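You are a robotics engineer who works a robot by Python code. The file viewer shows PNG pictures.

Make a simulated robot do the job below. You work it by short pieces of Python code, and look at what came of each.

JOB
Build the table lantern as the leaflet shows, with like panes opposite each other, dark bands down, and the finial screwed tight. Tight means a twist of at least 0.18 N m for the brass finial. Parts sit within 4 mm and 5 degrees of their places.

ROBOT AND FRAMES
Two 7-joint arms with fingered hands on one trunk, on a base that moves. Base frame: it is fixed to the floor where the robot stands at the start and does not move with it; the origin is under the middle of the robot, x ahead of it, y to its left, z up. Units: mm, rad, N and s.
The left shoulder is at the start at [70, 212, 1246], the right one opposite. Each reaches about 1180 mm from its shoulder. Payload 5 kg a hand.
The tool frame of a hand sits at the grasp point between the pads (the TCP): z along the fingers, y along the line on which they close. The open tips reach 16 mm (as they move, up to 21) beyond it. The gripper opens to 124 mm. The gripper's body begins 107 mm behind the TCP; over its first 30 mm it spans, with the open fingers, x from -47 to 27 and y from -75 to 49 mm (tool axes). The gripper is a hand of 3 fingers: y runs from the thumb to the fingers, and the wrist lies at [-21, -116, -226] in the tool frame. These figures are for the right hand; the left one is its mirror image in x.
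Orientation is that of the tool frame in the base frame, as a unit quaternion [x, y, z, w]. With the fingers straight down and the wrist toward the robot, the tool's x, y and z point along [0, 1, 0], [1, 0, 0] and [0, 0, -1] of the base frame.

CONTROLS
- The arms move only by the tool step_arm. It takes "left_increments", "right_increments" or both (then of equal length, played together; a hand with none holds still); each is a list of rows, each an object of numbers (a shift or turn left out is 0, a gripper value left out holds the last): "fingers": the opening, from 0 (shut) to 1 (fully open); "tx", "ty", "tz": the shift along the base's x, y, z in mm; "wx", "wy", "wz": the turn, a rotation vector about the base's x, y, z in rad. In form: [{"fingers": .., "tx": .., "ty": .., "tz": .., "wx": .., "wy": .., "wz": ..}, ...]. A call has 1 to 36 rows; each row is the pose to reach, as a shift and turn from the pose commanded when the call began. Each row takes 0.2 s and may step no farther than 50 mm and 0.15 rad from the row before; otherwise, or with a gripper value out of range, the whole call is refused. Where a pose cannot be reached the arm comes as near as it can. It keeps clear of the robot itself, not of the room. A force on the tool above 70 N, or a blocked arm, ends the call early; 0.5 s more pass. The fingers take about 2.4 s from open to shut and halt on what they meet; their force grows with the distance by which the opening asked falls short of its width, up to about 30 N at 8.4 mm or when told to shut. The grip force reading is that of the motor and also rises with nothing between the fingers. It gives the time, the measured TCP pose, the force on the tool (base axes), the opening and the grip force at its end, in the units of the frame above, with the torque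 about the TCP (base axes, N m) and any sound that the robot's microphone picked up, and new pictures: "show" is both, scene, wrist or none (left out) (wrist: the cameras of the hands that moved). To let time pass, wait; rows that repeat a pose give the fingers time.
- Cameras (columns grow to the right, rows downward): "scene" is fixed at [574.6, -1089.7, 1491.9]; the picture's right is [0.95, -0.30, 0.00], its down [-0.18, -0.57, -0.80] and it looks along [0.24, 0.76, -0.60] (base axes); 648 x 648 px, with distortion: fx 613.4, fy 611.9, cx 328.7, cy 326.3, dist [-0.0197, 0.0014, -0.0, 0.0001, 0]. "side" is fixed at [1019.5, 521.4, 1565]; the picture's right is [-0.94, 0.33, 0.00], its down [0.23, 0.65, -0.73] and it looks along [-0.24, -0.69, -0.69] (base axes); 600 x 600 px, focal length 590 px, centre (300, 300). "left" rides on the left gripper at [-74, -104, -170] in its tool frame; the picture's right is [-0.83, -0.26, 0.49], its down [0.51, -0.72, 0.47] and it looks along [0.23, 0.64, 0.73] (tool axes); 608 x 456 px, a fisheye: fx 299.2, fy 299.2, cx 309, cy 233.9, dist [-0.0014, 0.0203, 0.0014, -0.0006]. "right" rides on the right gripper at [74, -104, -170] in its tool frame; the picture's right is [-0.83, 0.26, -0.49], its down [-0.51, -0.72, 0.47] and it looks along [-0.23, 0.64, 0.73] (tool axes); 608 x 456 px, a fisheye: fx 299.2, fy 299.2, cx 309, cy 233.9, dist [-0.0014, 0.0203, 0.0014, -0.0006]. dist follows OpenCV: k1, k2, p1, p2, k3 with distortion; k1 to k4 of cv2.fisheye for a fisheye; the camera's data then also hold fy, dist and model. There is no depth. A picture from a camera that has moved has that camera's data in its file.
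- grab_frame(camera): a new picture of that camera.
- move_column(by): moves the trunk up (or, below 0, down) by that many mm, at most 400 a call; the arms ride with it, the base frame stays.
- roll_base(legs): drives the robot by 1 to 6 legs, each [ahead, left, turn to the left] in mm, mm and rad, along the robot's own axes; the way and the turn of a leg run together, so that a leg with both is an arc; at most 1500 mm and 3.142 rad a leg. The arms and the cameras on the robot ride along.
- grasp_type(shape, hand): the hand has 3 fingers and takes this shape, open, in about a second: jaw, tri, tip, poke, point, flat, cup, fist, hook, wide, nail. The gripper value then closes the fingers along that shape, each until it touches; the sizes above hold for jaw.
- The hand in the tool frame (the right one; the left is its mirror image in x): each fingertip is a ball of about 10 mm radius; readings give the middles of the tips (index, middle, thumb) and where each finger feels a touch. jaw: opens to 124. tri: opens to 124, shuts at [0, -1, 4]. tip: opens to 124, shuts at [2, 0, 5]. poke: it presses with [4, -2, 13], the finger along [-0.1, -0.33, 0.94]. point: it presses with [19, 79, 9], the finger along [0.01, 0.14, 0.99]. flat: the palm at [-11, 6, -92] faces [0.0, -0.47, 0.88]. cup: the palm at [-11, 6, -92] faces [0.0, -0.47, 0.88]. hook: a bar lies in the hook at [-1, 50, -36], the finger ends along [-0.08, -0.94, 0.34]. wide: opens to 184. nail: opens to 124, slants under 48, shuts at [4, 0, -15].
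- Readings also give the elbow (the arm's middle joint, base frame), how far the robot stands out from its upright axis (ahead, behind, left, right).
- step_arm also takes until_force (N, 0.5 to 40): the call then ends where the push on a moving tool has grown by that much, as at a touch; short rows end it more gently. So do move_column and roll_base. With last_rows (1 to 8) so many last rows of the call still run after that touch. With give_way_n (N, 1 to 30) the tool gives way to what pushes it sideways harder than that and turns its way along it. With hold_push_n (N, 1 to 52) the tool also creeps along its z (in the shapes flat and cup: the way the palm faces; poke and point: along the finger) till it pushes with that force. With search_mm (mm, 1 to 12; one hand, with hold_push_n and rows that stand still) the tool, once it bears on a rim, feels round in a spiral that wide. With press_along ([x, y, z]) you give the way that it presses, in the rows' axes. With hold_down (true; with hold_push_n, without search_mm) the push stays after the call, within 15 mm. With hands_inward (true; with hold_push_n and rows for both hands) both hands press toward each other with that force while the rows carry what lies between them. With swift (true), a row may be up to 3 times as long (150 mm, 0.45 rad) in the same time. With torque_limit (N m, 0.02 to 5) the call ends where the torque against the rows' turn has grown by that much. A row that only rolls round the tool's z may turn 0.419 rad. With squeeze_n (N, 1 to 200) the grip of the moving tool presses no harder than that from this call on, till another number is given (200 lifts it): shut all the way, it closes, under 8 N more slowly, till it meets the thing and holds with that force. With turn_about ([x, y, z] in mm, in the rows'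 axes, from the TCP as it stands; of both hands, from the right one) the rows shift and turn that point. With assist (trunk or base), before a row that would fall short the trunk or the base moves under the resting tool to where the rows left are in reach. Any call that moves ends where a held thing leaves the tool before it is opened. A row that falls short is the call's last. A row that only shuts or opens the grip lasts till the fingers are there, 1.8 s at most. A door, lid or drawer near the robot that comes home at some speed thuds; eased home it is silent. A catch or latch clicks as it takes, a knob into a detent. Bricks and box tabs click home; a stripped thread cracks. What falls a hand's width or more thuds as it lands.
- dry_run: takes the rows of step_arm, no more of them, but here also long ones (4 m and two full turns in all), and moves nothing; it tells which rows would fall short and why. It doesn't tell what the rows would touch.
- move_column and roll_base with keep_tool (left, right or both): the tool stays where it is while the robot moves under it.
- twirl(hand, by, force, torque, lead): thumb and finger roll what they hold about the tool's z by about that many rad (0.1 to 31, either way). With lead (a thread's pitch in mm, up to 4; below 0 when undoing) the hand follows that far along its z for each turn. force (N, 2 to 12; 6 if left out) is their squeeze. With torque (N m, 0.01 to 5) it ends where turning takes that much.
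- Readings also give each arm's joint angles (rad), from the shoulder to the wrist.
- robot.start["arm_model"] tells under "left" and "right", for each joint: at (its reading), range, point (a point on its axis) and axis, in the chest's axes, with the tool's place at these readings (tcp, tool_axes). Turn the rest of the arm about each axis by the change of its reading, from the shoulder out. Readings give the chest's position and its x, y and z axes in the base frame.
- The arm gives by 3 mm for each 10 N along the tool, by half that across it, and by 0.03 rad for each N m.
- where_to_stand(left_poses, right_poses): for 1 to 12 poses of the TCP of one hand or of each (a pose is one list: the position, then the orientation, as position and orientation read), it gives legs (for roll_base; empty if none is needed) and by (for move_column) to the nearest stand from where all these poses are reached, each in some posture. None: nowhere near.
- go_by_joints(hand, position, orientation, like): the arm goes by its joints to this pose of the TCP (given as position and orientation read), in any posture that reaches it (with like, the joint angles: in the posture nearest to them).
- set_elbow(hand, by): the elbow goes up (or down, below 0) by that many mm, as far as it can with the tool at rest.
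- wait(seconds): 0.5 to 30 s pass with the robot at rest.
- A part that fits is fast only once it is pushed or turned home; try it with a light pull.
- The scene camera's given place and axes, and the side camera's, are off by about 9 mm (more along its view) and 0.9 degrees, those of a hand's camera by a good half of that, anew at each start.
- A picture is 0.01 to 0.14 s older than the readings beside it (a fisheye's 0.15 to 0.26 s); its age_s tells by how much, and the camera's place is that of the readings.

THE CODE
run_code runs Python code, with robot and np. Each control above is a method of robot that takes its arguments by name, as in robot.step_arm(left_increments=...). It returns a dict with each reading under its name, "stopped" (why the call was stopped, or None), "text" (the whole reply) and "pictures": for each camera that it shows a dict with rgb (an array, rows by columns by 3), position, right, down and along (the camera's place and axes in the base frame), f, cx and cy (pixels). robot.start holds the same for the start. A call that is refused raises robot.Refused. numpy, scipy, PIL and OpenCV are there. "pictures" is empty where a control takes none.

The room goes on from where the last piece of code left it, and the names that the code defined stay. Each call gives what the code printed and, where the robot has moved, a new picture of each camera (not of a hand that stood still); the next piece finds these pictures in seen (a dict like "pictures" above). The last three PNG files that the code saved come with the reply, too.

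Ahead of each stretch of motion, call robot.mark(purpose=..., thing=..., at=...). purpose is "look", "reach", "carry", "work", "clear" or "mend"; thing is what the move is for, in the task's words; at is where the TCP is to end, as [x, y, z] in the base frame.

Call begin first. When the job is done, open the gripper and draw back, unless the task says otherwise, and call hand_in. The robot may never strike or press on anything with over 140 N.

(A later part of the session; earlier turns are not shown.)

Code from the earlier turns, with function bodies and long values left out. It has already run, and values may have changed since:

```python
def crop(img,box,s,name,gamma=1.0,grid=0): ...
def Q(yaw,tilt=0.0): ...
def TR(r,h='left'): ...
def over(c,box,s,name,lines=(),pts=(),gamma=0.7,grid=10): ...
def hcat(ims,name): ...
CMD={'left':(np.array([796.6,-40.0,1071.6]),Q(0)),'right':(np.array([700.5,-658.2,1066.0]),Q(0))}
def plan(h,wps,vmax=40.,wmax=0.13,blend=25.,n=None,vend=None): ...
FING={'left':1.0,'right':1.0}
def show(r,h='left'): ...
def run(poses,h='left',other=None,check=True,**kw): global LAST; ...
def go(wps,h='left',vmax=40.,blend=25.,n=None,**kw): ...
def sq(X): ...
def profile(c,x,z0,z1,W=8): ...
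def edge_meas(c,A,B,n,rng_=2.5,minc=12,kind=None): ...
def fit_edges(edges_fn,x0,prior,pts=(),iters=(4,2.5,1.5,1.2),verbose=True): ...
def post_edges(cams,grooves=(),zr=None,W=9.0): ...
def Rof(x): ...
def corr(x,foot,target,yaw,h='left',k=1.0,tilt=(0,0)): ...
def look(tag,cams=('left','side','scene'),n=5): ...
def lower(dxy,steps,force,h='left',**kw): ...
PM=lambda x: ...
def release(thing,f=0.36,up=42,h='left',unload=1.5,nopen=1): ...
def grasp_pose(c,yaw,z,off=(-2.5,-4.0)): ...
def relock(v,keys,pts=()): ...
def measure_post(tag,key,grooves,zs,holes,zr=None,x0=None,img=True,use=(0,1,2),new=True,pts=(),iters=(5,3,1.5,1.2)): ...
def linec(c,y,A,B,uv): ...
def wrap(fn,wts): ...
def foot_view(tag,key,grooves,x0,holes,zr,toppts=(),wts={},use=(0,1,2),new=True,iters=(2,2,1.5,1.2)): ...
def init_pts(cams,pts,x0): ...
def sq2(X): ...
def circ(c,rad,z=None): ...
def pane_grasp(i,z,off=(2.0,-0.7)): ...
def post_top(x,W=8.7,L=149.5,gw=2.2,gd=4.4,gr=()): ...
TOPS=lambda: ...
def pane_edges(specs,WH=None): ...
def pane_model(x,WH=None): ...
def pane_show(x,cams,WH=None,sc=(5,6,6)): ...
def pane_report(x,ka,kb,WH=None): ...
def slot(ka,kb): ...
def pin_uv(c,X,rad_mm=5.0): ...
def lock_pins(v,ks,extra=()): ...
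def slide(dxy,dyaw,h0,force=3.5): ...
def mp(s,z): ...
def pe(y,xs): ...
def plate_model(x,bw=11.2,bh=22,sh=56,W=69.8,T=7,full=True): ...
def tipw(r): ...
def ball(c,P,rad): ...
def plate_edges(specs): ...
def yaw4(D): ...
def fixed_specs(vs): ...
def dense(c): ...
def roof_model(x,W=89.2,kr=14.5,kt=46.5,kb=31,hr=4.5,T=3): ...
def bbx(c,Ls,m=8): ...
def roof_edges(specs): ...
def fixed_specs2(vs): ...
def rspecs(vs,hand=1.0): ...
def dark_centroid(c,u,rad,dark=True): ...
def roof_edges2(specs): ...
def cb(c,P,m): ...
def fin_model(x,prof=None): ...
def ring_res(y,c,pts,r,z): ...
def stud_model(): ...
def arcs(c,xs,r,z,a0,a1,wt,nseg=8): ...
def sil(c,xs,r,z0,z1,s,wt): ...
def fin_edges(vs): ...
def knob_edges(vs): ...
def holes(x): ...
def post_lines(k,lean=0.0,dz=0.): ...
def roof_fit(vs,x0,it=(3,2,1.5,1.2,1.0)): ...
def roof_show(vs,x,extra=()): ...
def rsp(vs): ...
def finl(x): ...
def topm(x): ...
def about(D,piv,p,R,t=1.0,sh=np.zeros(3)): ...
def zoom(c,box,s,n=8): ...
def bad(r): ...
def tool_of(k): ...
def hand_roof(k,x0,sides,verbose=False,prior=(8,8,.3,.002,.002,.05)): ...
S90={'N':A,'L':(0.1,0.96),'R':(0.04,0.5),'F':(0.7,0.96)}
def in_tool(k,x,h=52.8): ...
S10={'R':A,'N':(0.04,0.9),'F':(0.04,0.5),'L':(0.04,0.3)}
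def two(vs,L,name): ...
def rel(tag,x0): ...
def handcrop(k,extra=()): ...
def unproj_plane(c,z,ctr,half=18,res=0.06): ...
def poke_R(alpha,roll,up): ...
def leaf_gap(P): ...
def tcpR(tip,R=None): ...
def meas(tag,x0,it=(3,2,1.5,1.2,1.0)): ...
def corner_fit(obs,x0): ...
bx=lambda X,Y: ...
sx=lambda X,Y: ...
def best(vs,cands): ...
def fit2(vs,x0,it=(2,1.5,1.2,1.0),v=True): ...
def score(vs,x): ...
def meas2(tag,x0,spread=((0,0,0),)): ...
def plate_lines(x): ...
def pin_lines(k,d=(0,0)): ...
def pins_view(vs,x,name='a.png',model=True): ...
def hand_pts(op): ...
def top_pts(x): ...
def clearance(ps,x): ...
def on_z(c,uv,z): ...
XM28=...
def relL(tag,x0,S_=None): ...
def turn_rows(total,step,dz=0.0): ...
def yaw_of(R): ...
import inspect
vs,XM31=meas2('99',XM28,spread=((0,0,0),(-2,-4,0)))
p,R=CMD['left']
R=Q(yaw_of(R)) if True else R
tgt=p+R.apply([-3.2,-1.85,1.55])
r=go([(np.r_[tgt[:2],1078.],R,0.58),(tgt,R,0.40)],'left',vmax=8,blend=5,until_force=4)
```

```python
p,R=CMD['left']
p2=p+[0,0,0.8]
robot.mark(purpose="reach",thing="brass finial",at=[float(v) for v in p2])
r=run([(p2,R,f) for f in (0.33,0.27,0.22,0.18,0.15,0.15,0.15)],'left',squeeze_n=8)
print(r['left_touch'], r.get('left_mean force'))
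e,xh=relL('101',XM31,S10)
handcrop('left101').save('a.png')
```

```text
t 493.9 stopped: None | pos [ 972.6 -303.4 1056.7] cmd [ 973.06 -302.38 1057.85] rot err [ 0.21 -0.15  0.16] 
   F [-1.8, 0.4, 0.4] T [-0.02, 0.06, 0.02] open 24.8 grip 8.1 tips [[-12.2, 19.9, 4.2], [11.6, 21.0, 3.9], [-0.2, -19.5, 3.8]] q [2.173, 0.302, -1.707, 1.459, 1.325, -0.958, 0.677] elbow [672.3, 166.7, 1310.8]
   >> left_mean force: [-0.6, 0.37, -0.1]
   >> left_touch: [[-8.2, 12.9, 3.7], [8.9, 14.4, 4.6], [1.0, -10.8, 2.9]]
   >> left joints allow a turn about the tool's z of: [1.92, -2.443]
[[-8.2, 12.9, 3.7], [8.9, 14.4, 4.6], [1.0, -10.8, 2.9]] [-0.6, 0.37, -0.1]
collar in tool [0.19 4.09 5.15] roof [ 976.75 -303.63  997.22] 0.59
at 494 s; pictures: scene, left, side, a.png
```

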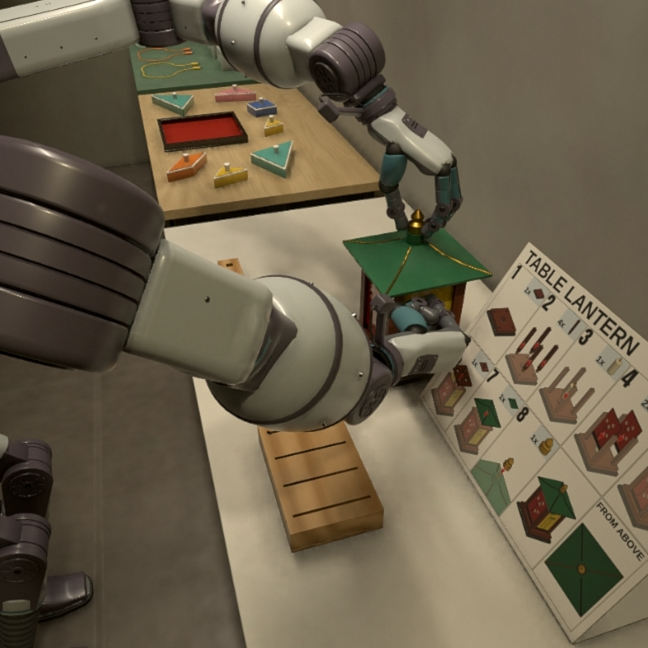

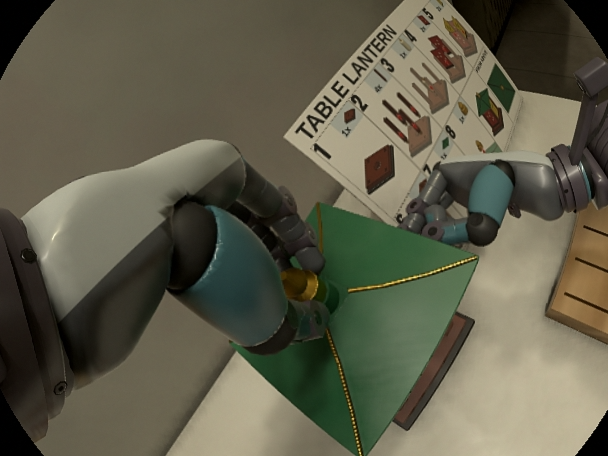

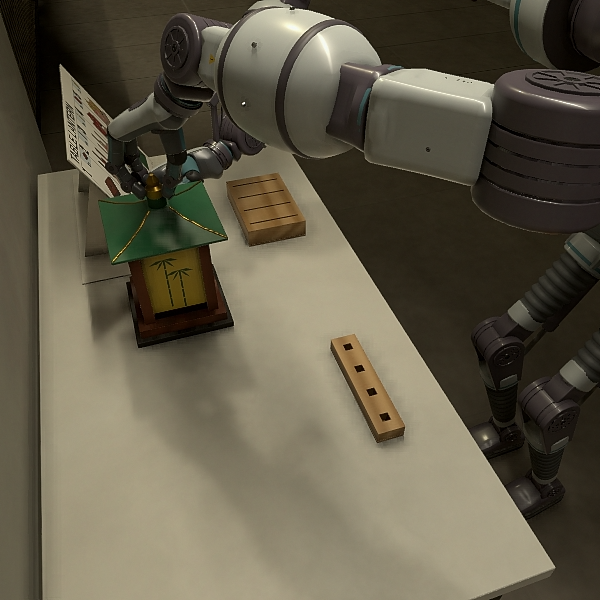

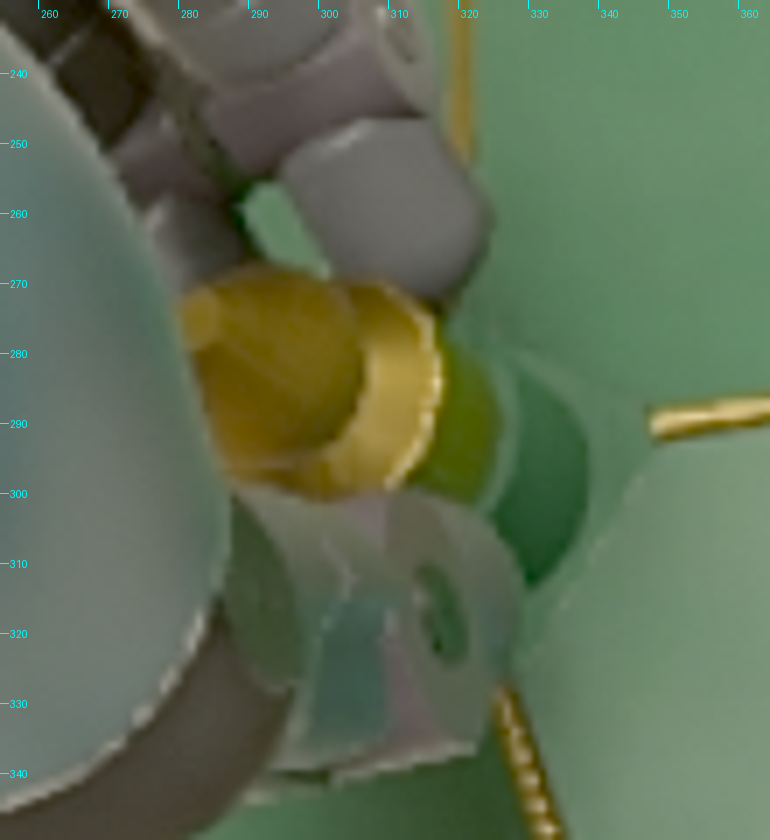

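```python
p,R=CMD['left']
p2=p+[-2.2,3.0,0]
robot.mark(purpose="work",thing="brass finial: screw tight",at=[float(v) for v in p2])
r=run([(p+(p2-p)*t,R,0.12) for t in (0.35,0.7,1,1,1)],'left',squeeze_n=14)
print(r['left_touch'], r.get('left_mean force'))
e,xh=relL('102',XM31,S10)
ok=('-' not in str(r['left_touch']).replace('-0','').replace('-1','').replace('-2','').replace('-3','').replace('-4','').replace('-5','').replace('-6','').replace('-7','').replace('-8','').replace('-9','')) and abs(e[0])<2 and not r['stopped']
print('ok',ok)
if ok:
    p,R=CMD['left']; ax=p+R.apply([0.5,3.3,0])
    r=run(turn_rows(0.30,0.02),'left',torque_limit=0.16)
    print(r['left_touch'], yaw_of(TR(r)[1]))
    e,xh=relL('103',XM31,S10)
    handcrop('left103').save('a.png')
```

```text
t 495.1 stopped: None | pos [ 971.1 -299.  1057. ] cmd [ 970.86 -299.38 1057.85] rot err [ 0.21 -0.15  0.16] 
   F [-0.7, -0.7, 0.0] T [0.01, -0.01, 0.02] open 21.6 grip 9.9 tips [[-11.6, 19.5, 4.0], [12.0, 21.4, 5.2], [-0.6, -19.1, 3.9]] q [2.173, 0.311, -1.707, 1.47, 1.323, -0.96, 0.681] elbow [673.2, 171.2, 1312.9]
   >> left_mean force: [-0.32, -0.63, 0.19]
   >> left_touch: [[-8.9, 13.1, 4.3], [10.3, 12.7, 5.1], [0.7, -11.1, 3.3]]
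   >> left joints allow a turn about the tool's z of: [1.92, -2.443]
[[-8.9, 13.1, 4.3], [10.3, 12.7, 5.1], [0.7, -11.1, 3.3]] [-0.32, -0.63, 0.19]
collar in tool [0.31 4.1  5.8 ] roof [ 976.21 -300.92  996.49] 0.82
ok True
t 499.1 stopped: None | pos [ 971.  -298.4 1059. ] cmd [ 971.43 -298.56 1057.79] rot err [ 0.04 -0.11  0.24] 
   F [0.3, 0.9, 4.5] T [-0.01, -0.09, 0.02] open 21.7 grip 14.1 tips [[-12.1, 18.3, 3.8], [13.1, 18.8, 3.8], [0.4, -14.8, 1.9]] q [2.124, 0.325, -1.634, 1.403, 1.529, -0.918, 0.22] elbow [676.8, 173.0, 1289.9]
   >> left_touch: [[-8.5, 15.7, 4.1], [6.9, 13.2, 12.7], [-0.9, -9.2, 1.8]]
   >> left joints allow a turn about the tool's z of: [1.571, -2.793]
[[-8.5, 15.7, 4.1], [6.9, 13.2, 12.7], [-0.9, -9.2, 1.8]] -51.57141191009603
collar in tool [-1.9   4.79  7.45] roof [ 973.6  -303.44  997.91] 0.44
at 499 s; pictures: scene, left, side, a.png
```

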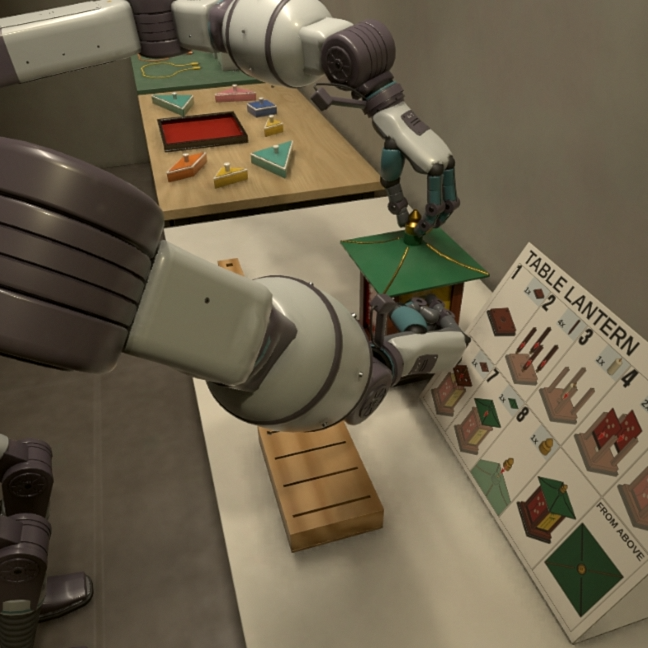

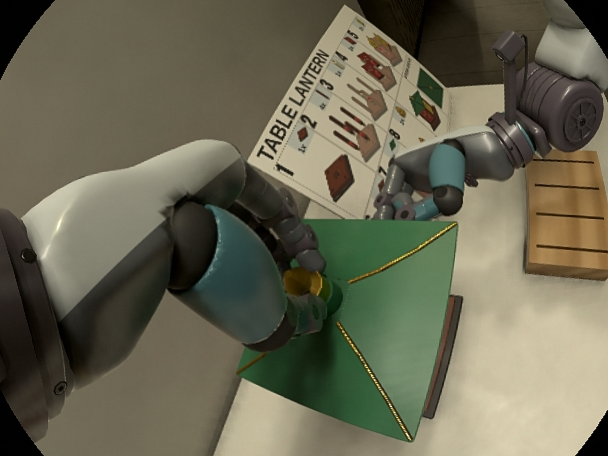

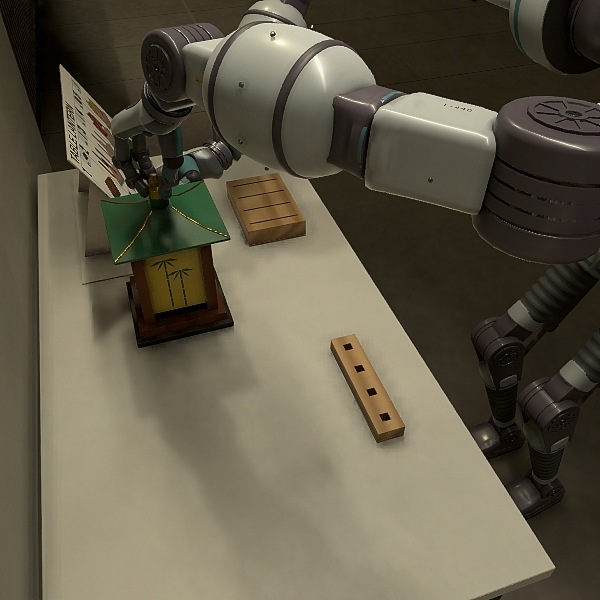

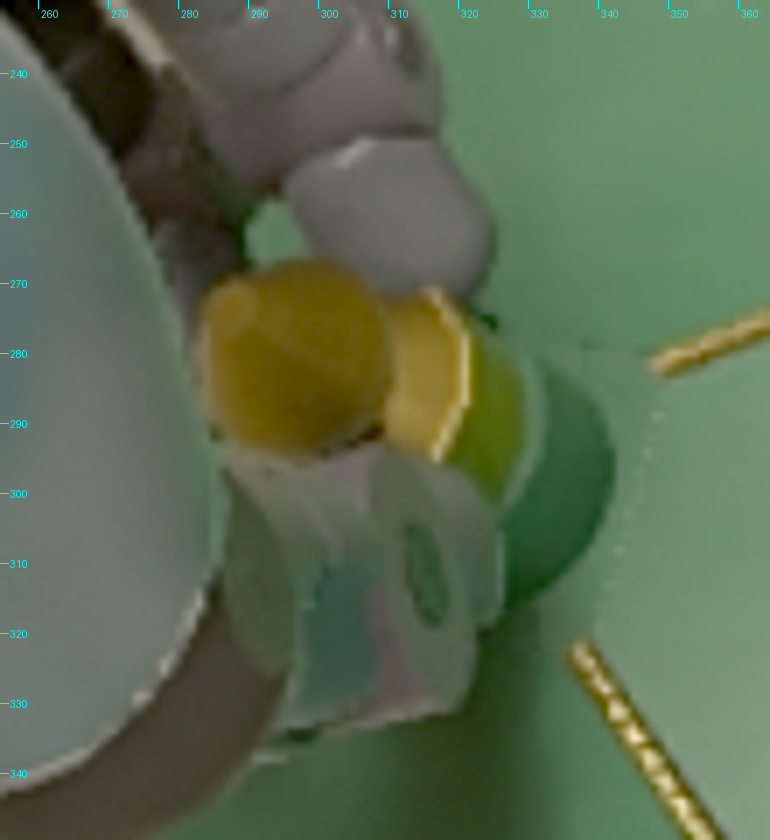

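```python
vs=look('104',cams=('left','side','scene','right'),n=8)
a=over(vs[1],(120,150,190,220),12,None,[],[],0.6); b=over(vs[2],(380,185,450,255),12,None,[],[],0.6)
hcat([a,b],'a.png') if 'name' in inspect.signature(hcat).parameters else None
for i in range(3):
    r=robot.wait(seconds=0.5); LAST=r
    print(r['left_ft_force'],r['left_ft_torque'],r['left_opening'],r['left_grasp_force'],r['left_fingertips'],r.get('left_touch'))
```

```text
[1.2, 0.8, 4.5] [-0.01, -0.09, 0.02] 21.9 14.1 [[-12.3, 18.3, 3.9], [13.1, 18.8, 3.8], [-0.1, -14.1, 1.8]] [[-9.2, 16.2, 4.5], [6.7, 12.4, 12.6], [-1.1, -8.7, 2.5]]
[0.6, 1.9, 3.2] [-0.01, -0.15, 0.04] 21.9 14.3 [[-12.3, 18.3, 3.9], [13.1, 18.8, 3.8], [-0.1, -14.1, 1.8]] [[-9.0, 16.2, 4.3], [7.4, 13.1, 12.5], [-0.6, -8.9, 2.4]]
[0.6, 1.3, 3.5] [-0.01, -0.1, 0.06] 21.7 14.4 [[-12.3, 18.3, 3.9], [13.1, 18.8, 3.8], [-0.1, -14.1, 1.8]] [[-8.9, 16.3, 3.7], [6.1, 13.1, 13.8], [-0.2, -8.8, 1.9]]
at 501 s; pictures: scene, side, a.png
```

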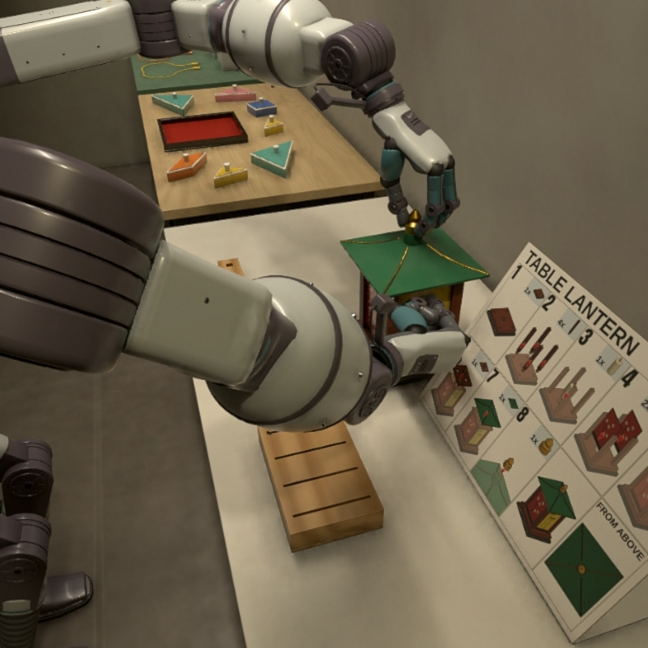

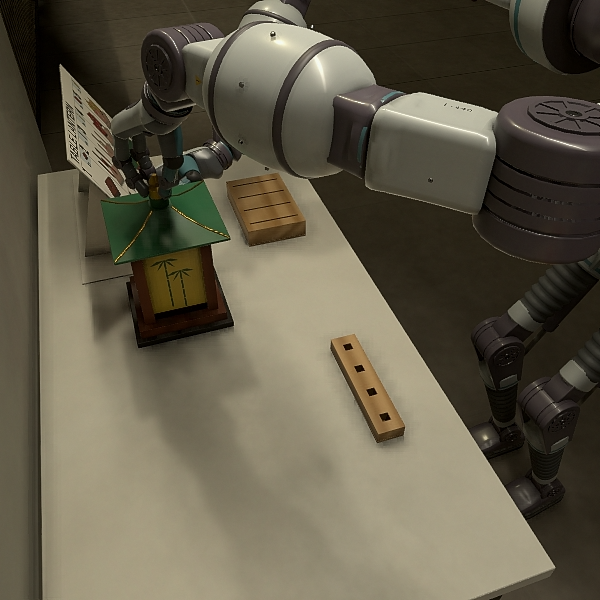

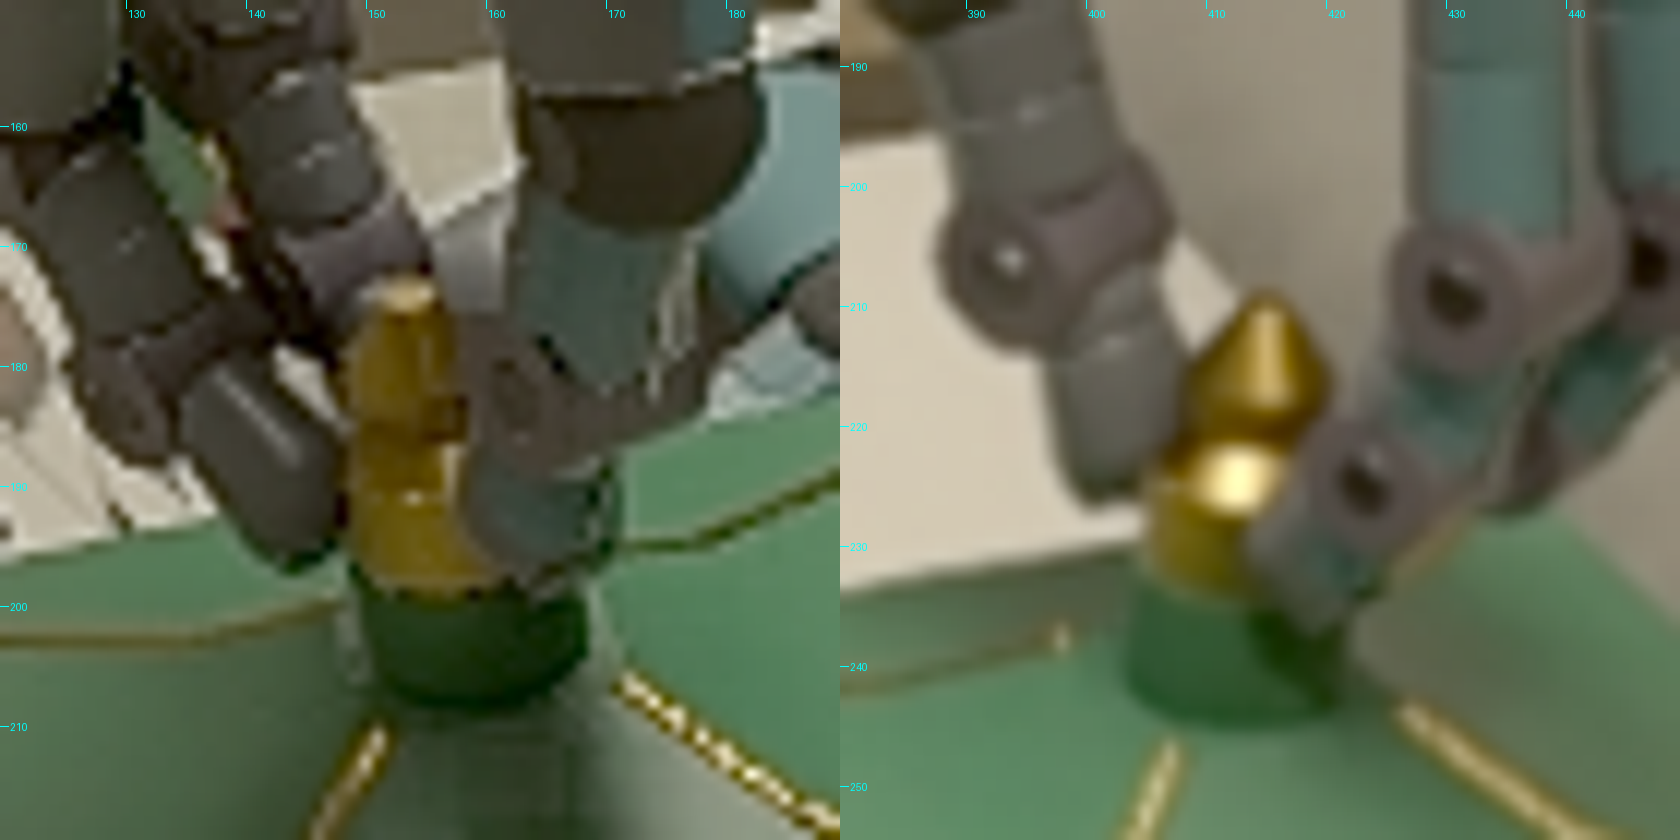

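```python
p,R=CMD['left']
p2=p+[0.7,1.8,0]
robot.mark(purpose="work",thing="brass finial: settle the grip",at=[float(v) for v in p2])
r=run([(p+(p2-p)*t,R,0.12) for t in (0.5,1,1,1,1,1)],'left',squeeze_n=10)
e,xh=relL('105',XM31,S10)
hcat([handcrop('left102'),handcrop('left105')],'a.png')
```

```text
t 502.0 stopped: None | pos [ 972.4 -297.2 1059.1] cmd [ 972.13 -296.76 1057.79] rot err [-0.   -0.    0.24] 
   F [0.6, -0.4, 3.6] T [-0.03, -0.1, 0.04] open 19.9 grip 9.8 tips [[-12.2, 19.3, 4.6], [13.1, 18.8, 3.8], [1.7, -14.6, 2.2]] q [2.124, 0.328, -1.632, 1.403, 1.532, -0.918, 0.216] elbow [675.4, 179.0, 1289.4]
   >> left_mean force: [0.81, -0.12, 3.91]
   >> left_touch: [[-9.2, 15.5, 3.6], [6.3, 14.6, 13.1], [-0.3, -8.3, 1.8]]
   >> left joints allow a turn about the tool's z of: [1.571, -2.793]
collar in tool [-1.76  4.97  7.82] roof [ 973.5  -300.34  997.5 ] 0.24
at 502 s; pictures: scene, side, a.png
```

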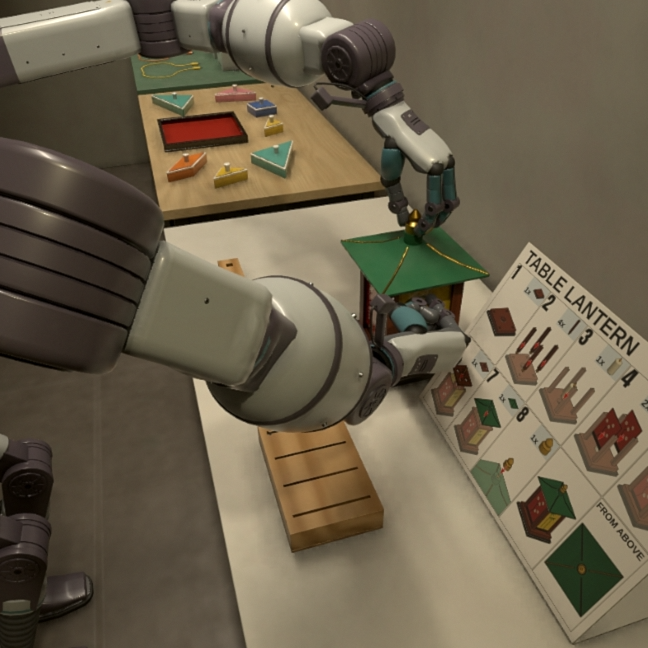

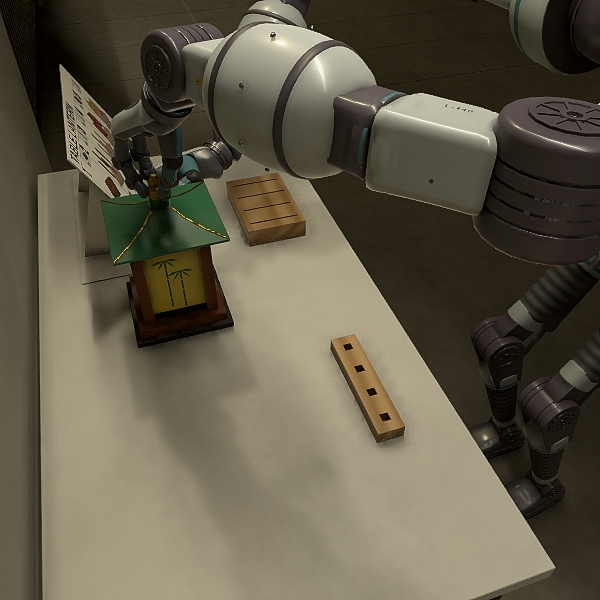

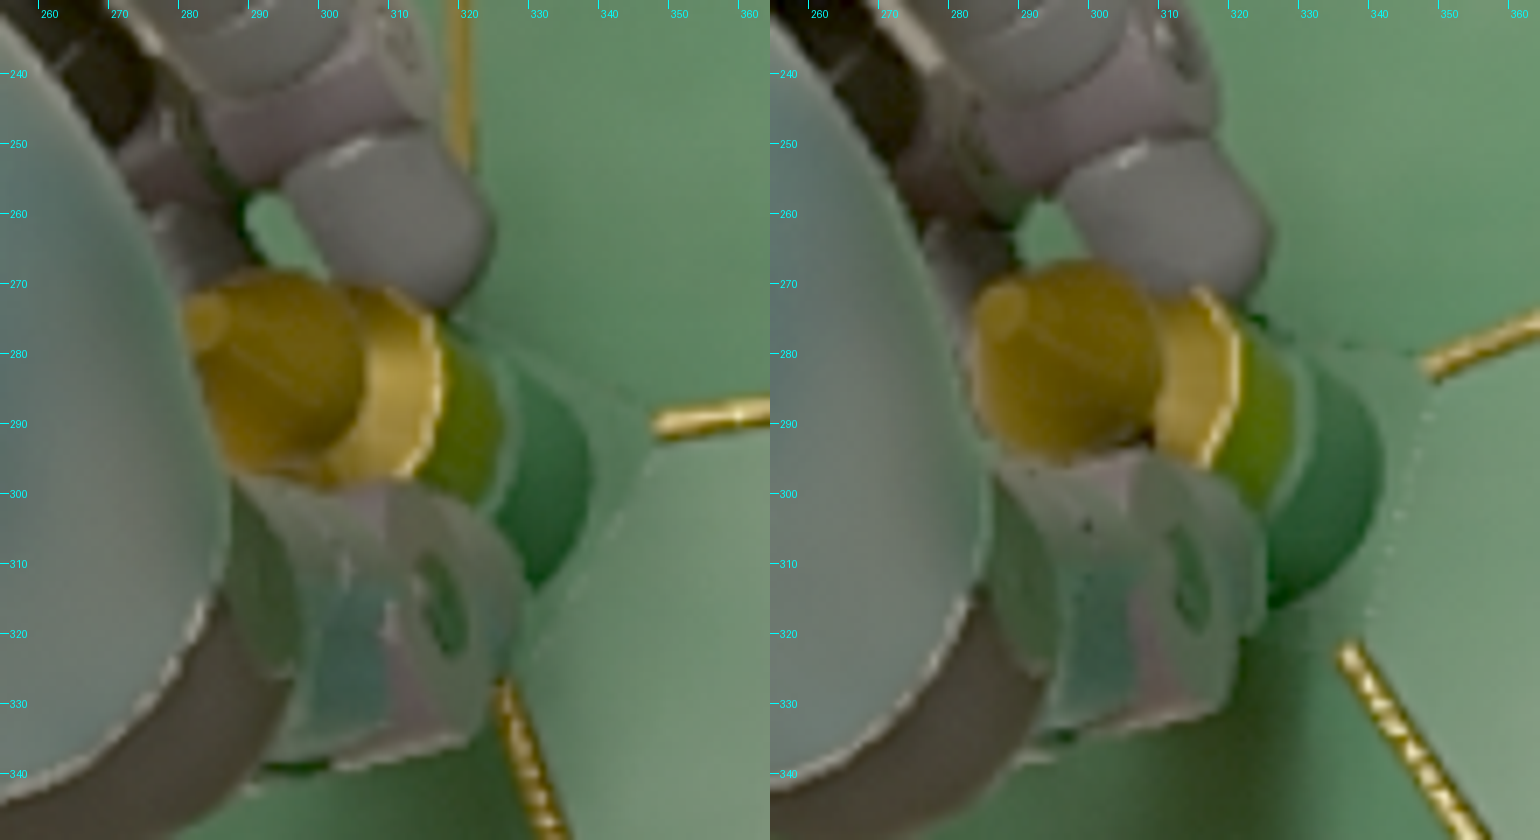

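```python
p,R=CMD['left']; ax=p+R.apply([-1.2,4.6,0])
robot.mark(purpose="work",thing="brass finial: screw tight",at=[float(v) for v in p])
r=run(turn_rows(0.50,0.06,dz=-0.5),'left',torque_limit=0.18)
print(yaw_of(TR(r)[1]))
e,xh=relL('106',XM31,{'R':(0.04,0.96),'N':(0.04,0.96),'L':(0.04,0.5)})
hcat([handcrop('left105'),handcrop('left106')],'a.png')
```

```text
t 504.3 stopped: None | pos [ 973.1 -296.2 1058.8] cmd [ 974.45 -296.38 1057.19] rot err [-0.25  0.21 -0.03] 
   F [1.4, 1.8, 11.6] T [-0.02, -0.04, -0.01] open 16.8 grip 9.4 tips [[-12.9, 21.0, 4.9], [13.0, 12.7, 3.5], [1.6, -13.6, 2.3]] q [2.019, 0.269, -1.477, 1.19, 1.855, -1.084, -0.552] elbow [681.0, 150.5, 1247.7]
   >> left joints allow a turn about the tool's z of: [1.047, -3.316]
-80.4817770092643
collar in tool [-5.64  1.62  2.98] roof [ 971.4  -299.99 1001.17] 1.31
at 505 s; pictures: scene, left, side, a.png
```

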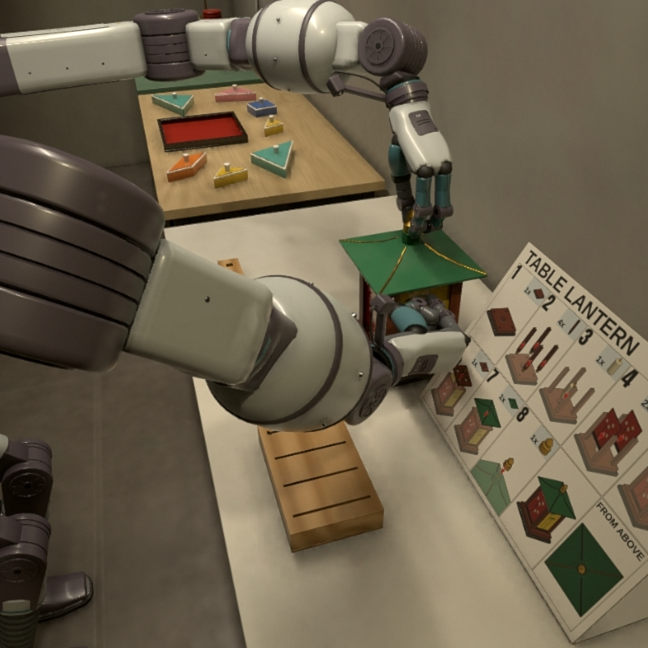

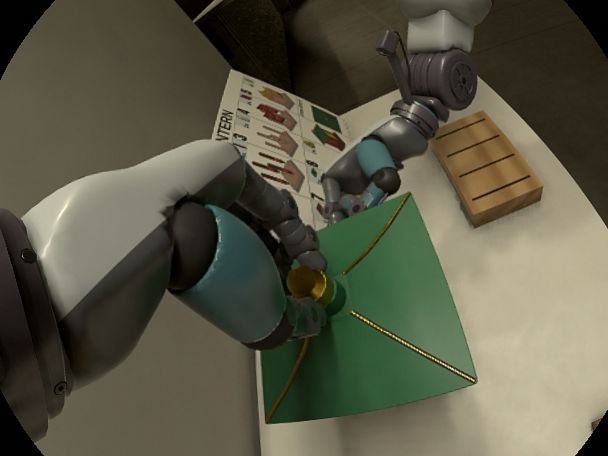

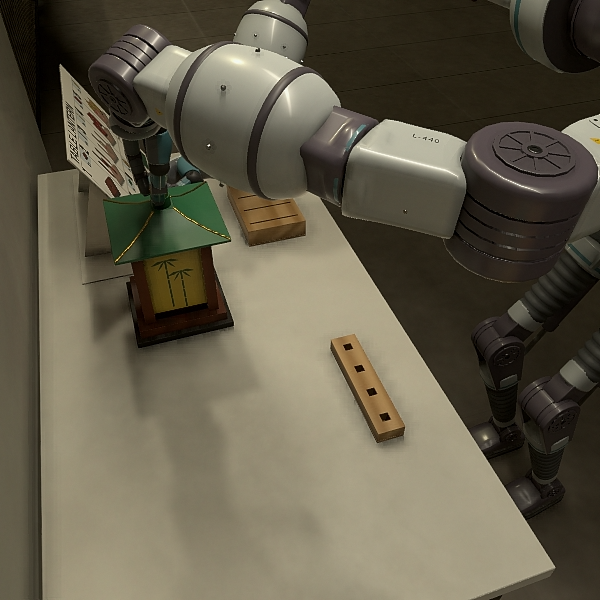

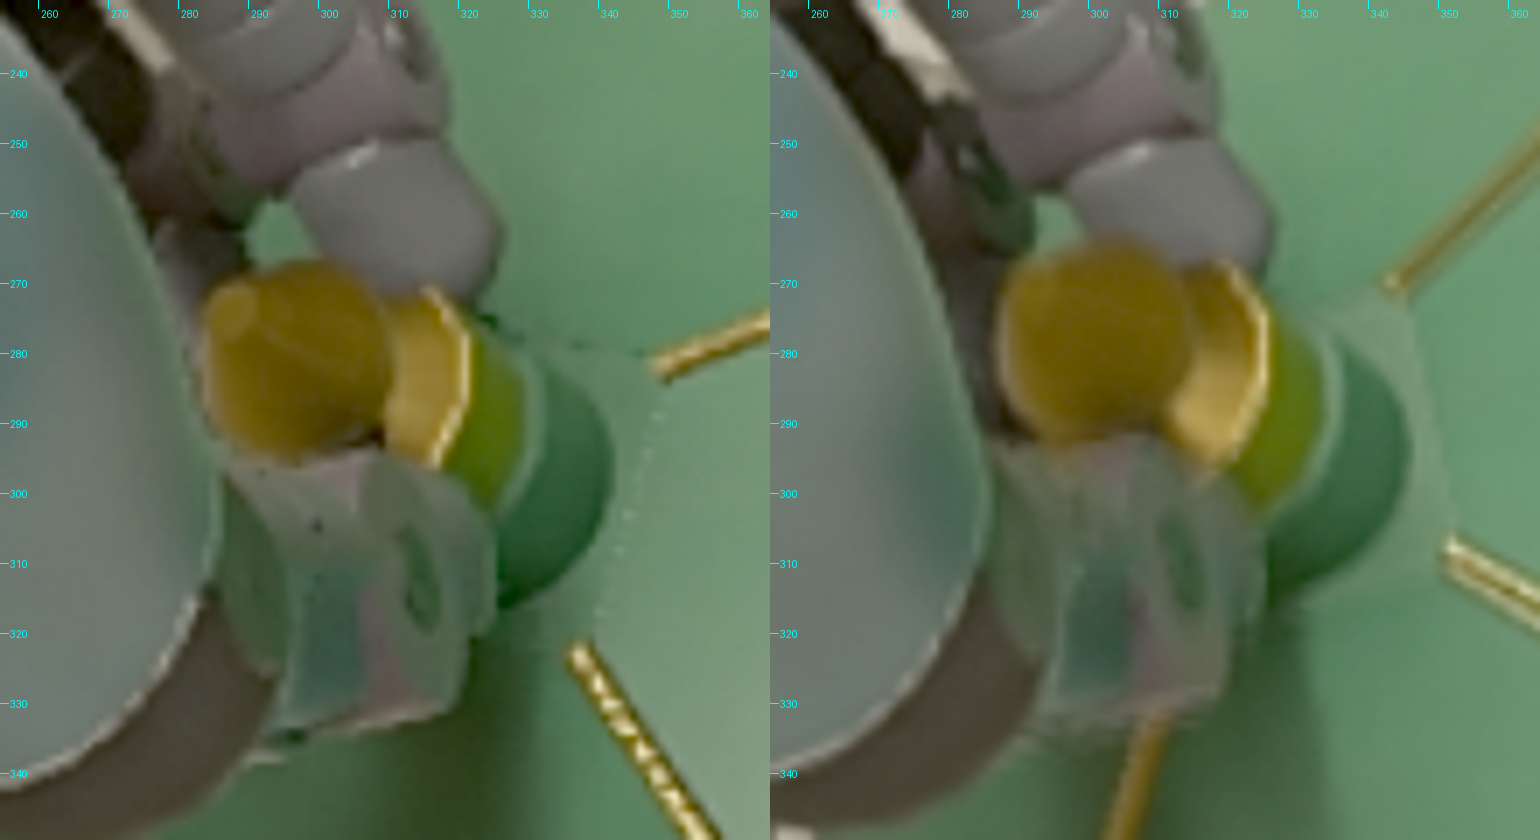

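```python
fr=[robot.grab_frame(camera='left') for i in range(4)]
def pic(g): 
    return g['pictures']['left'] if 'pictures' in g else g
print([ (g.get('t') if isinstance(g,dict) else None) for g in fr])
ims=[crop(pic(g)['rgb'],(270,240,365,340),4,None,0.55,10) for g in fr]
hcat(ims,'c.png')
p,R=CMD['left']
robot.mark(purpose="mend",thing="brass finial: open the slipped grip",at=[float(v) for v in p])
r=run([(p,R,f) for f in (0.2,0.28,0.35,0.40,0.40)],'left')
vs,XM32=meas2('107',XM28,spread=((0,0,0),(-2,-2,0)))
```

```text
[None, None, None, None]
t 527.8 stopped: None | pos [ 974.7 -296.  1057.2] cmd [ 974.45 -296.38 1057.19] rot err [-0.11 -0.01  0.21] 
   F [0.0, -0.3, 0.5] T [-0.01, -0.04, 0.01] open 45.6 grip 0.0 tips [[-12.1, 34.1, 5.0], [12.6, 34.2, 5.2], [-0.3, -36.4, 4.3]] q [2.019, 0.269, -1.48, 1.194, 1.85, -1.08, -0.546] elbow [681.0, 150.5, 1247.7]
   >> left_mean force: [0.05, 0.01, 0.04]
   >> left joints allow a turn about the tool's z of: [1.047, -3.316]
scores [np.float64(0.75), np.float64(0.75)]
fit [ 973.27 -299.03  997.03] tilt/yaw deg [0.07 0.08 0.91] shape [] | sd [0.1  0.16 0.1 ] [0.08 0.1  0.1 ]
  edge res [(0, 23, -0.3, 0.27), (1, 22, 0.03, 0.3), (2, 21, 0.01, 0.41), (3, 24, 0.06, 0.07), (4, 23, 0.1, 0.24), (5, 12, 0.01, 0.2), (6, 24, 0.02, 0.08), (7, 24, 0.01, 0.17)]
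FL hole - post top [-3.   3.   0.2]
FR hole - post top [0.2 2.8 0. ]
NL hole - post top [-3.2 -0.6  0.4]
NR hole - post top [-0.3 -1.3  0.4]
at 528 s; pictures: scene, left, side, c.png, b.png, a.png
```

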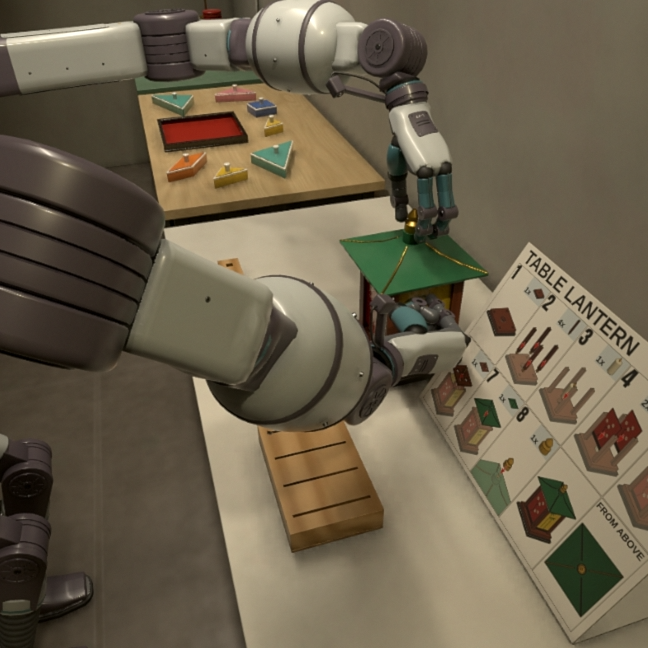

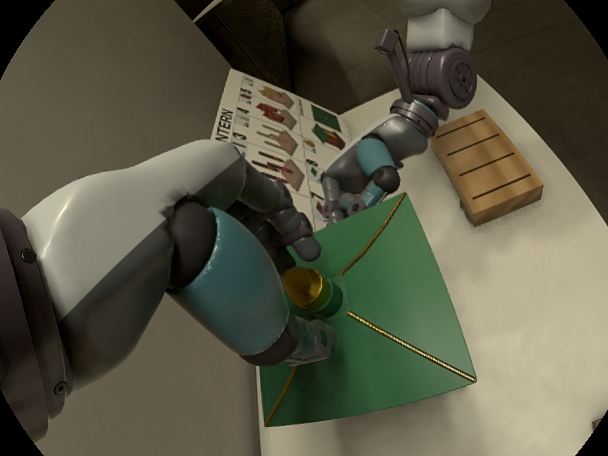

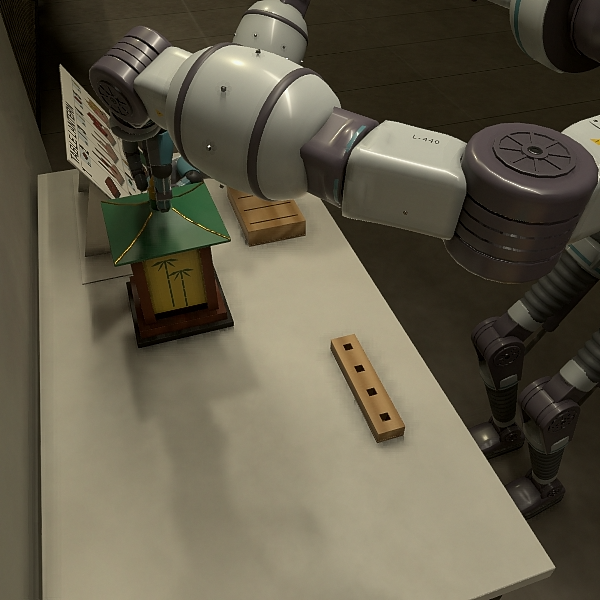

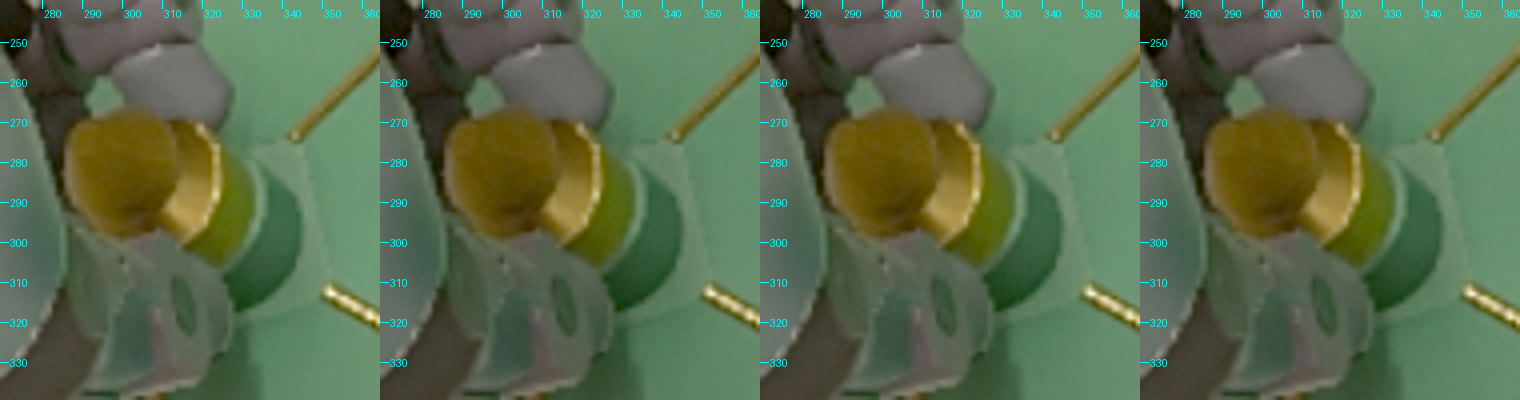

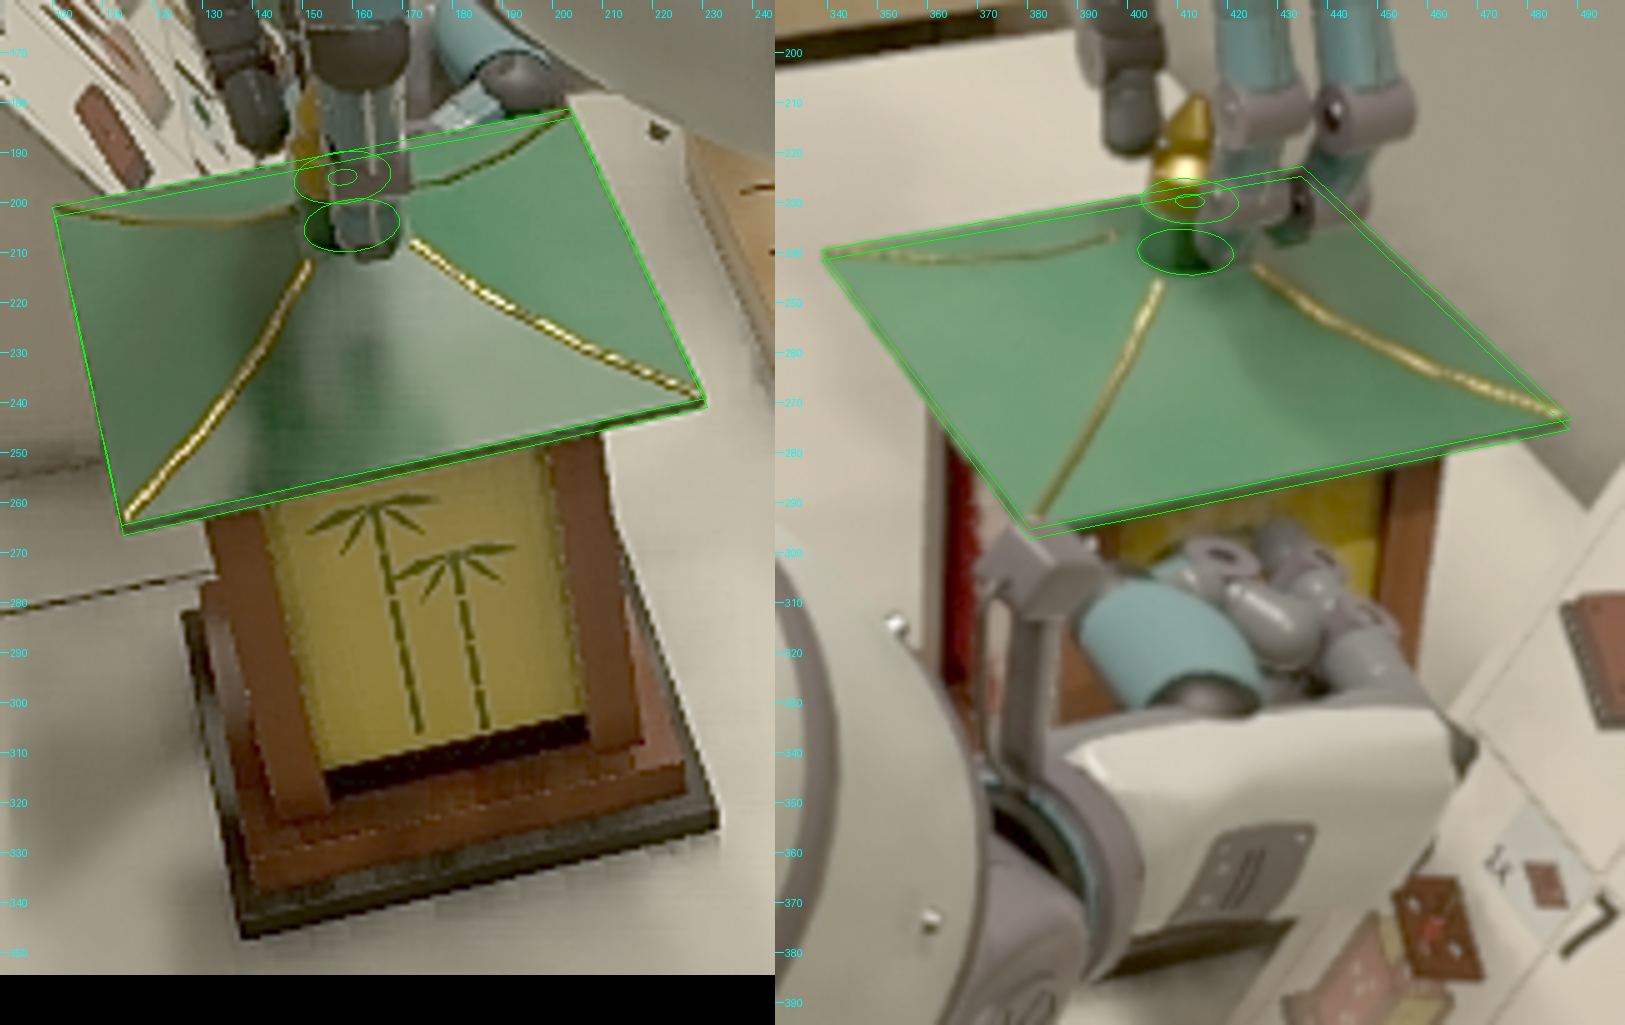

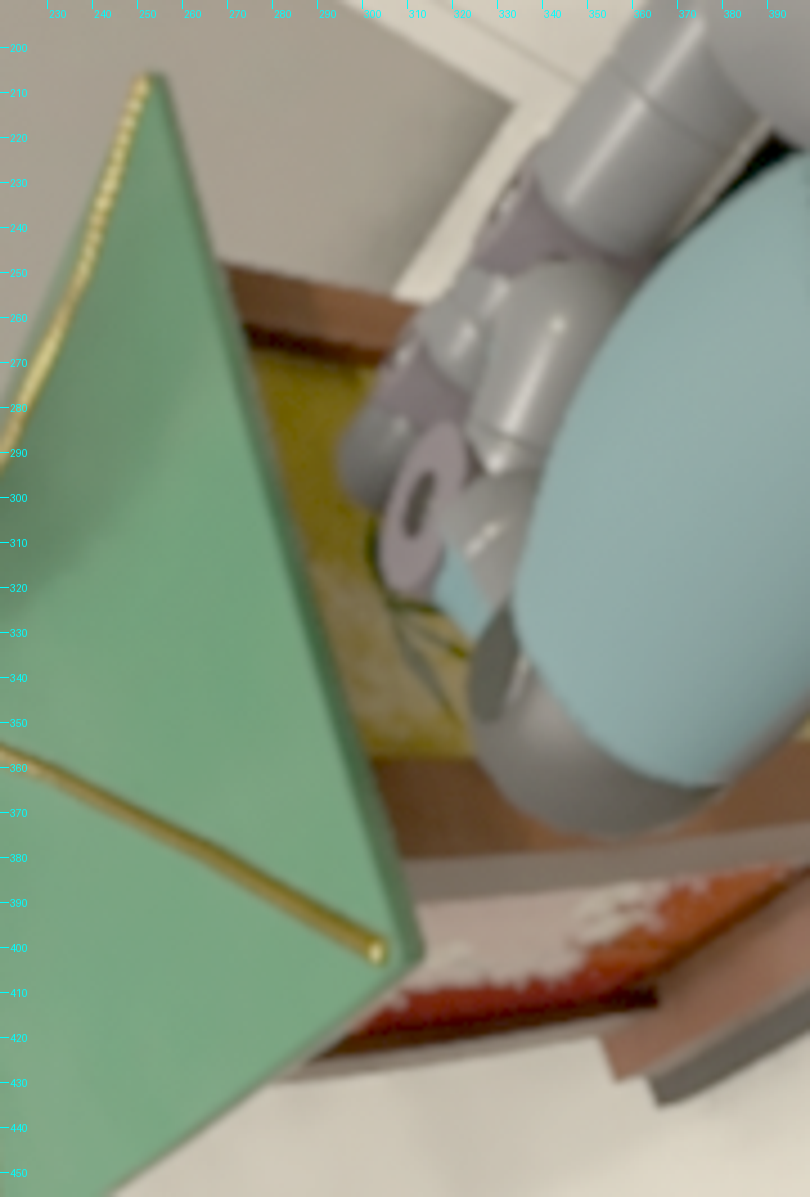

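```python
e,xh=relL('108',XM32,S90)
pm,Rm=TR(LAST); c=pm+Rm.apply(e); print('collar robot frame',c)
p,R=CMD['left']
R2=Q(-10); tgt=np.r_[XM32[:2]+[0.8,0.3],1050.6]-R2.apply([0.3,3.3,5.5]); print(tgt)
robot.mark(purpose="mend",thing="brass finial: fresh grip",at=[float(v) for v in tgt])
ps=plan('left',[(tgt,R2,0.38)],vmax=40,wmax=0.13)
# clearance of the tips to the finial's axis
for q,S_,f in ps:
    T_=q+S_.apply(np.array([[-12.2,33,4],[12.6,33,4],[0,-35,4]])); print(np.round(np.linalg.norm(T_[:,:2]-XM32[:2],axis=1),0),end=' ')
r=run(ps,'left')
e,xh=relL('109',XM32,S10)
```

```text
collar in tool [-3.37  1.95  4.47] roof [ 972.36 -298.03  998.42] 0.77
collar robot frame [ 971.71 -298.5  1052.74]
[ 970.76 -298.45 1056.1 ]
[32. 34. 37.] [33. 34. 37.] [33. 34. 37.] [33. 34. 37.] [33. 34. 37.] [33. 34. 37.] [33. 34. 37.] [33. 34. 37.] [33. 34. 37.] [33. 33. 37.] [33. 33. 37.] [33. 33. 38.] t 530.7 stopped: None | pos [ 970.7 -296.7 1054.3] cmd [ 970.76 -298.45 1056.1 ] rot err [ 0.16 -0.01  0.27] 
   F [0.7, -0.3, 0.1] T [0.0, -0.03, -0.02] open 45.0 grip 0.1 tips [[-12.2, 32.8, 4.5], [11.9, 32.2, 5.5], [0.0, -36.0, 4.0]] q [2.251, 0.246, -1.792, 1.501, 1.182, -1.143, 1.229] elbow [677.3, 139.0, 1339.7]
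   >> left joints allow a turn about the tool's z of: [2.269, -2.094]
collar in tool [-0.67  2.92  3.28] roof [ 972.72 -297.84  997.73] 0.76
at 531 s; pictures: scene, left, side
```

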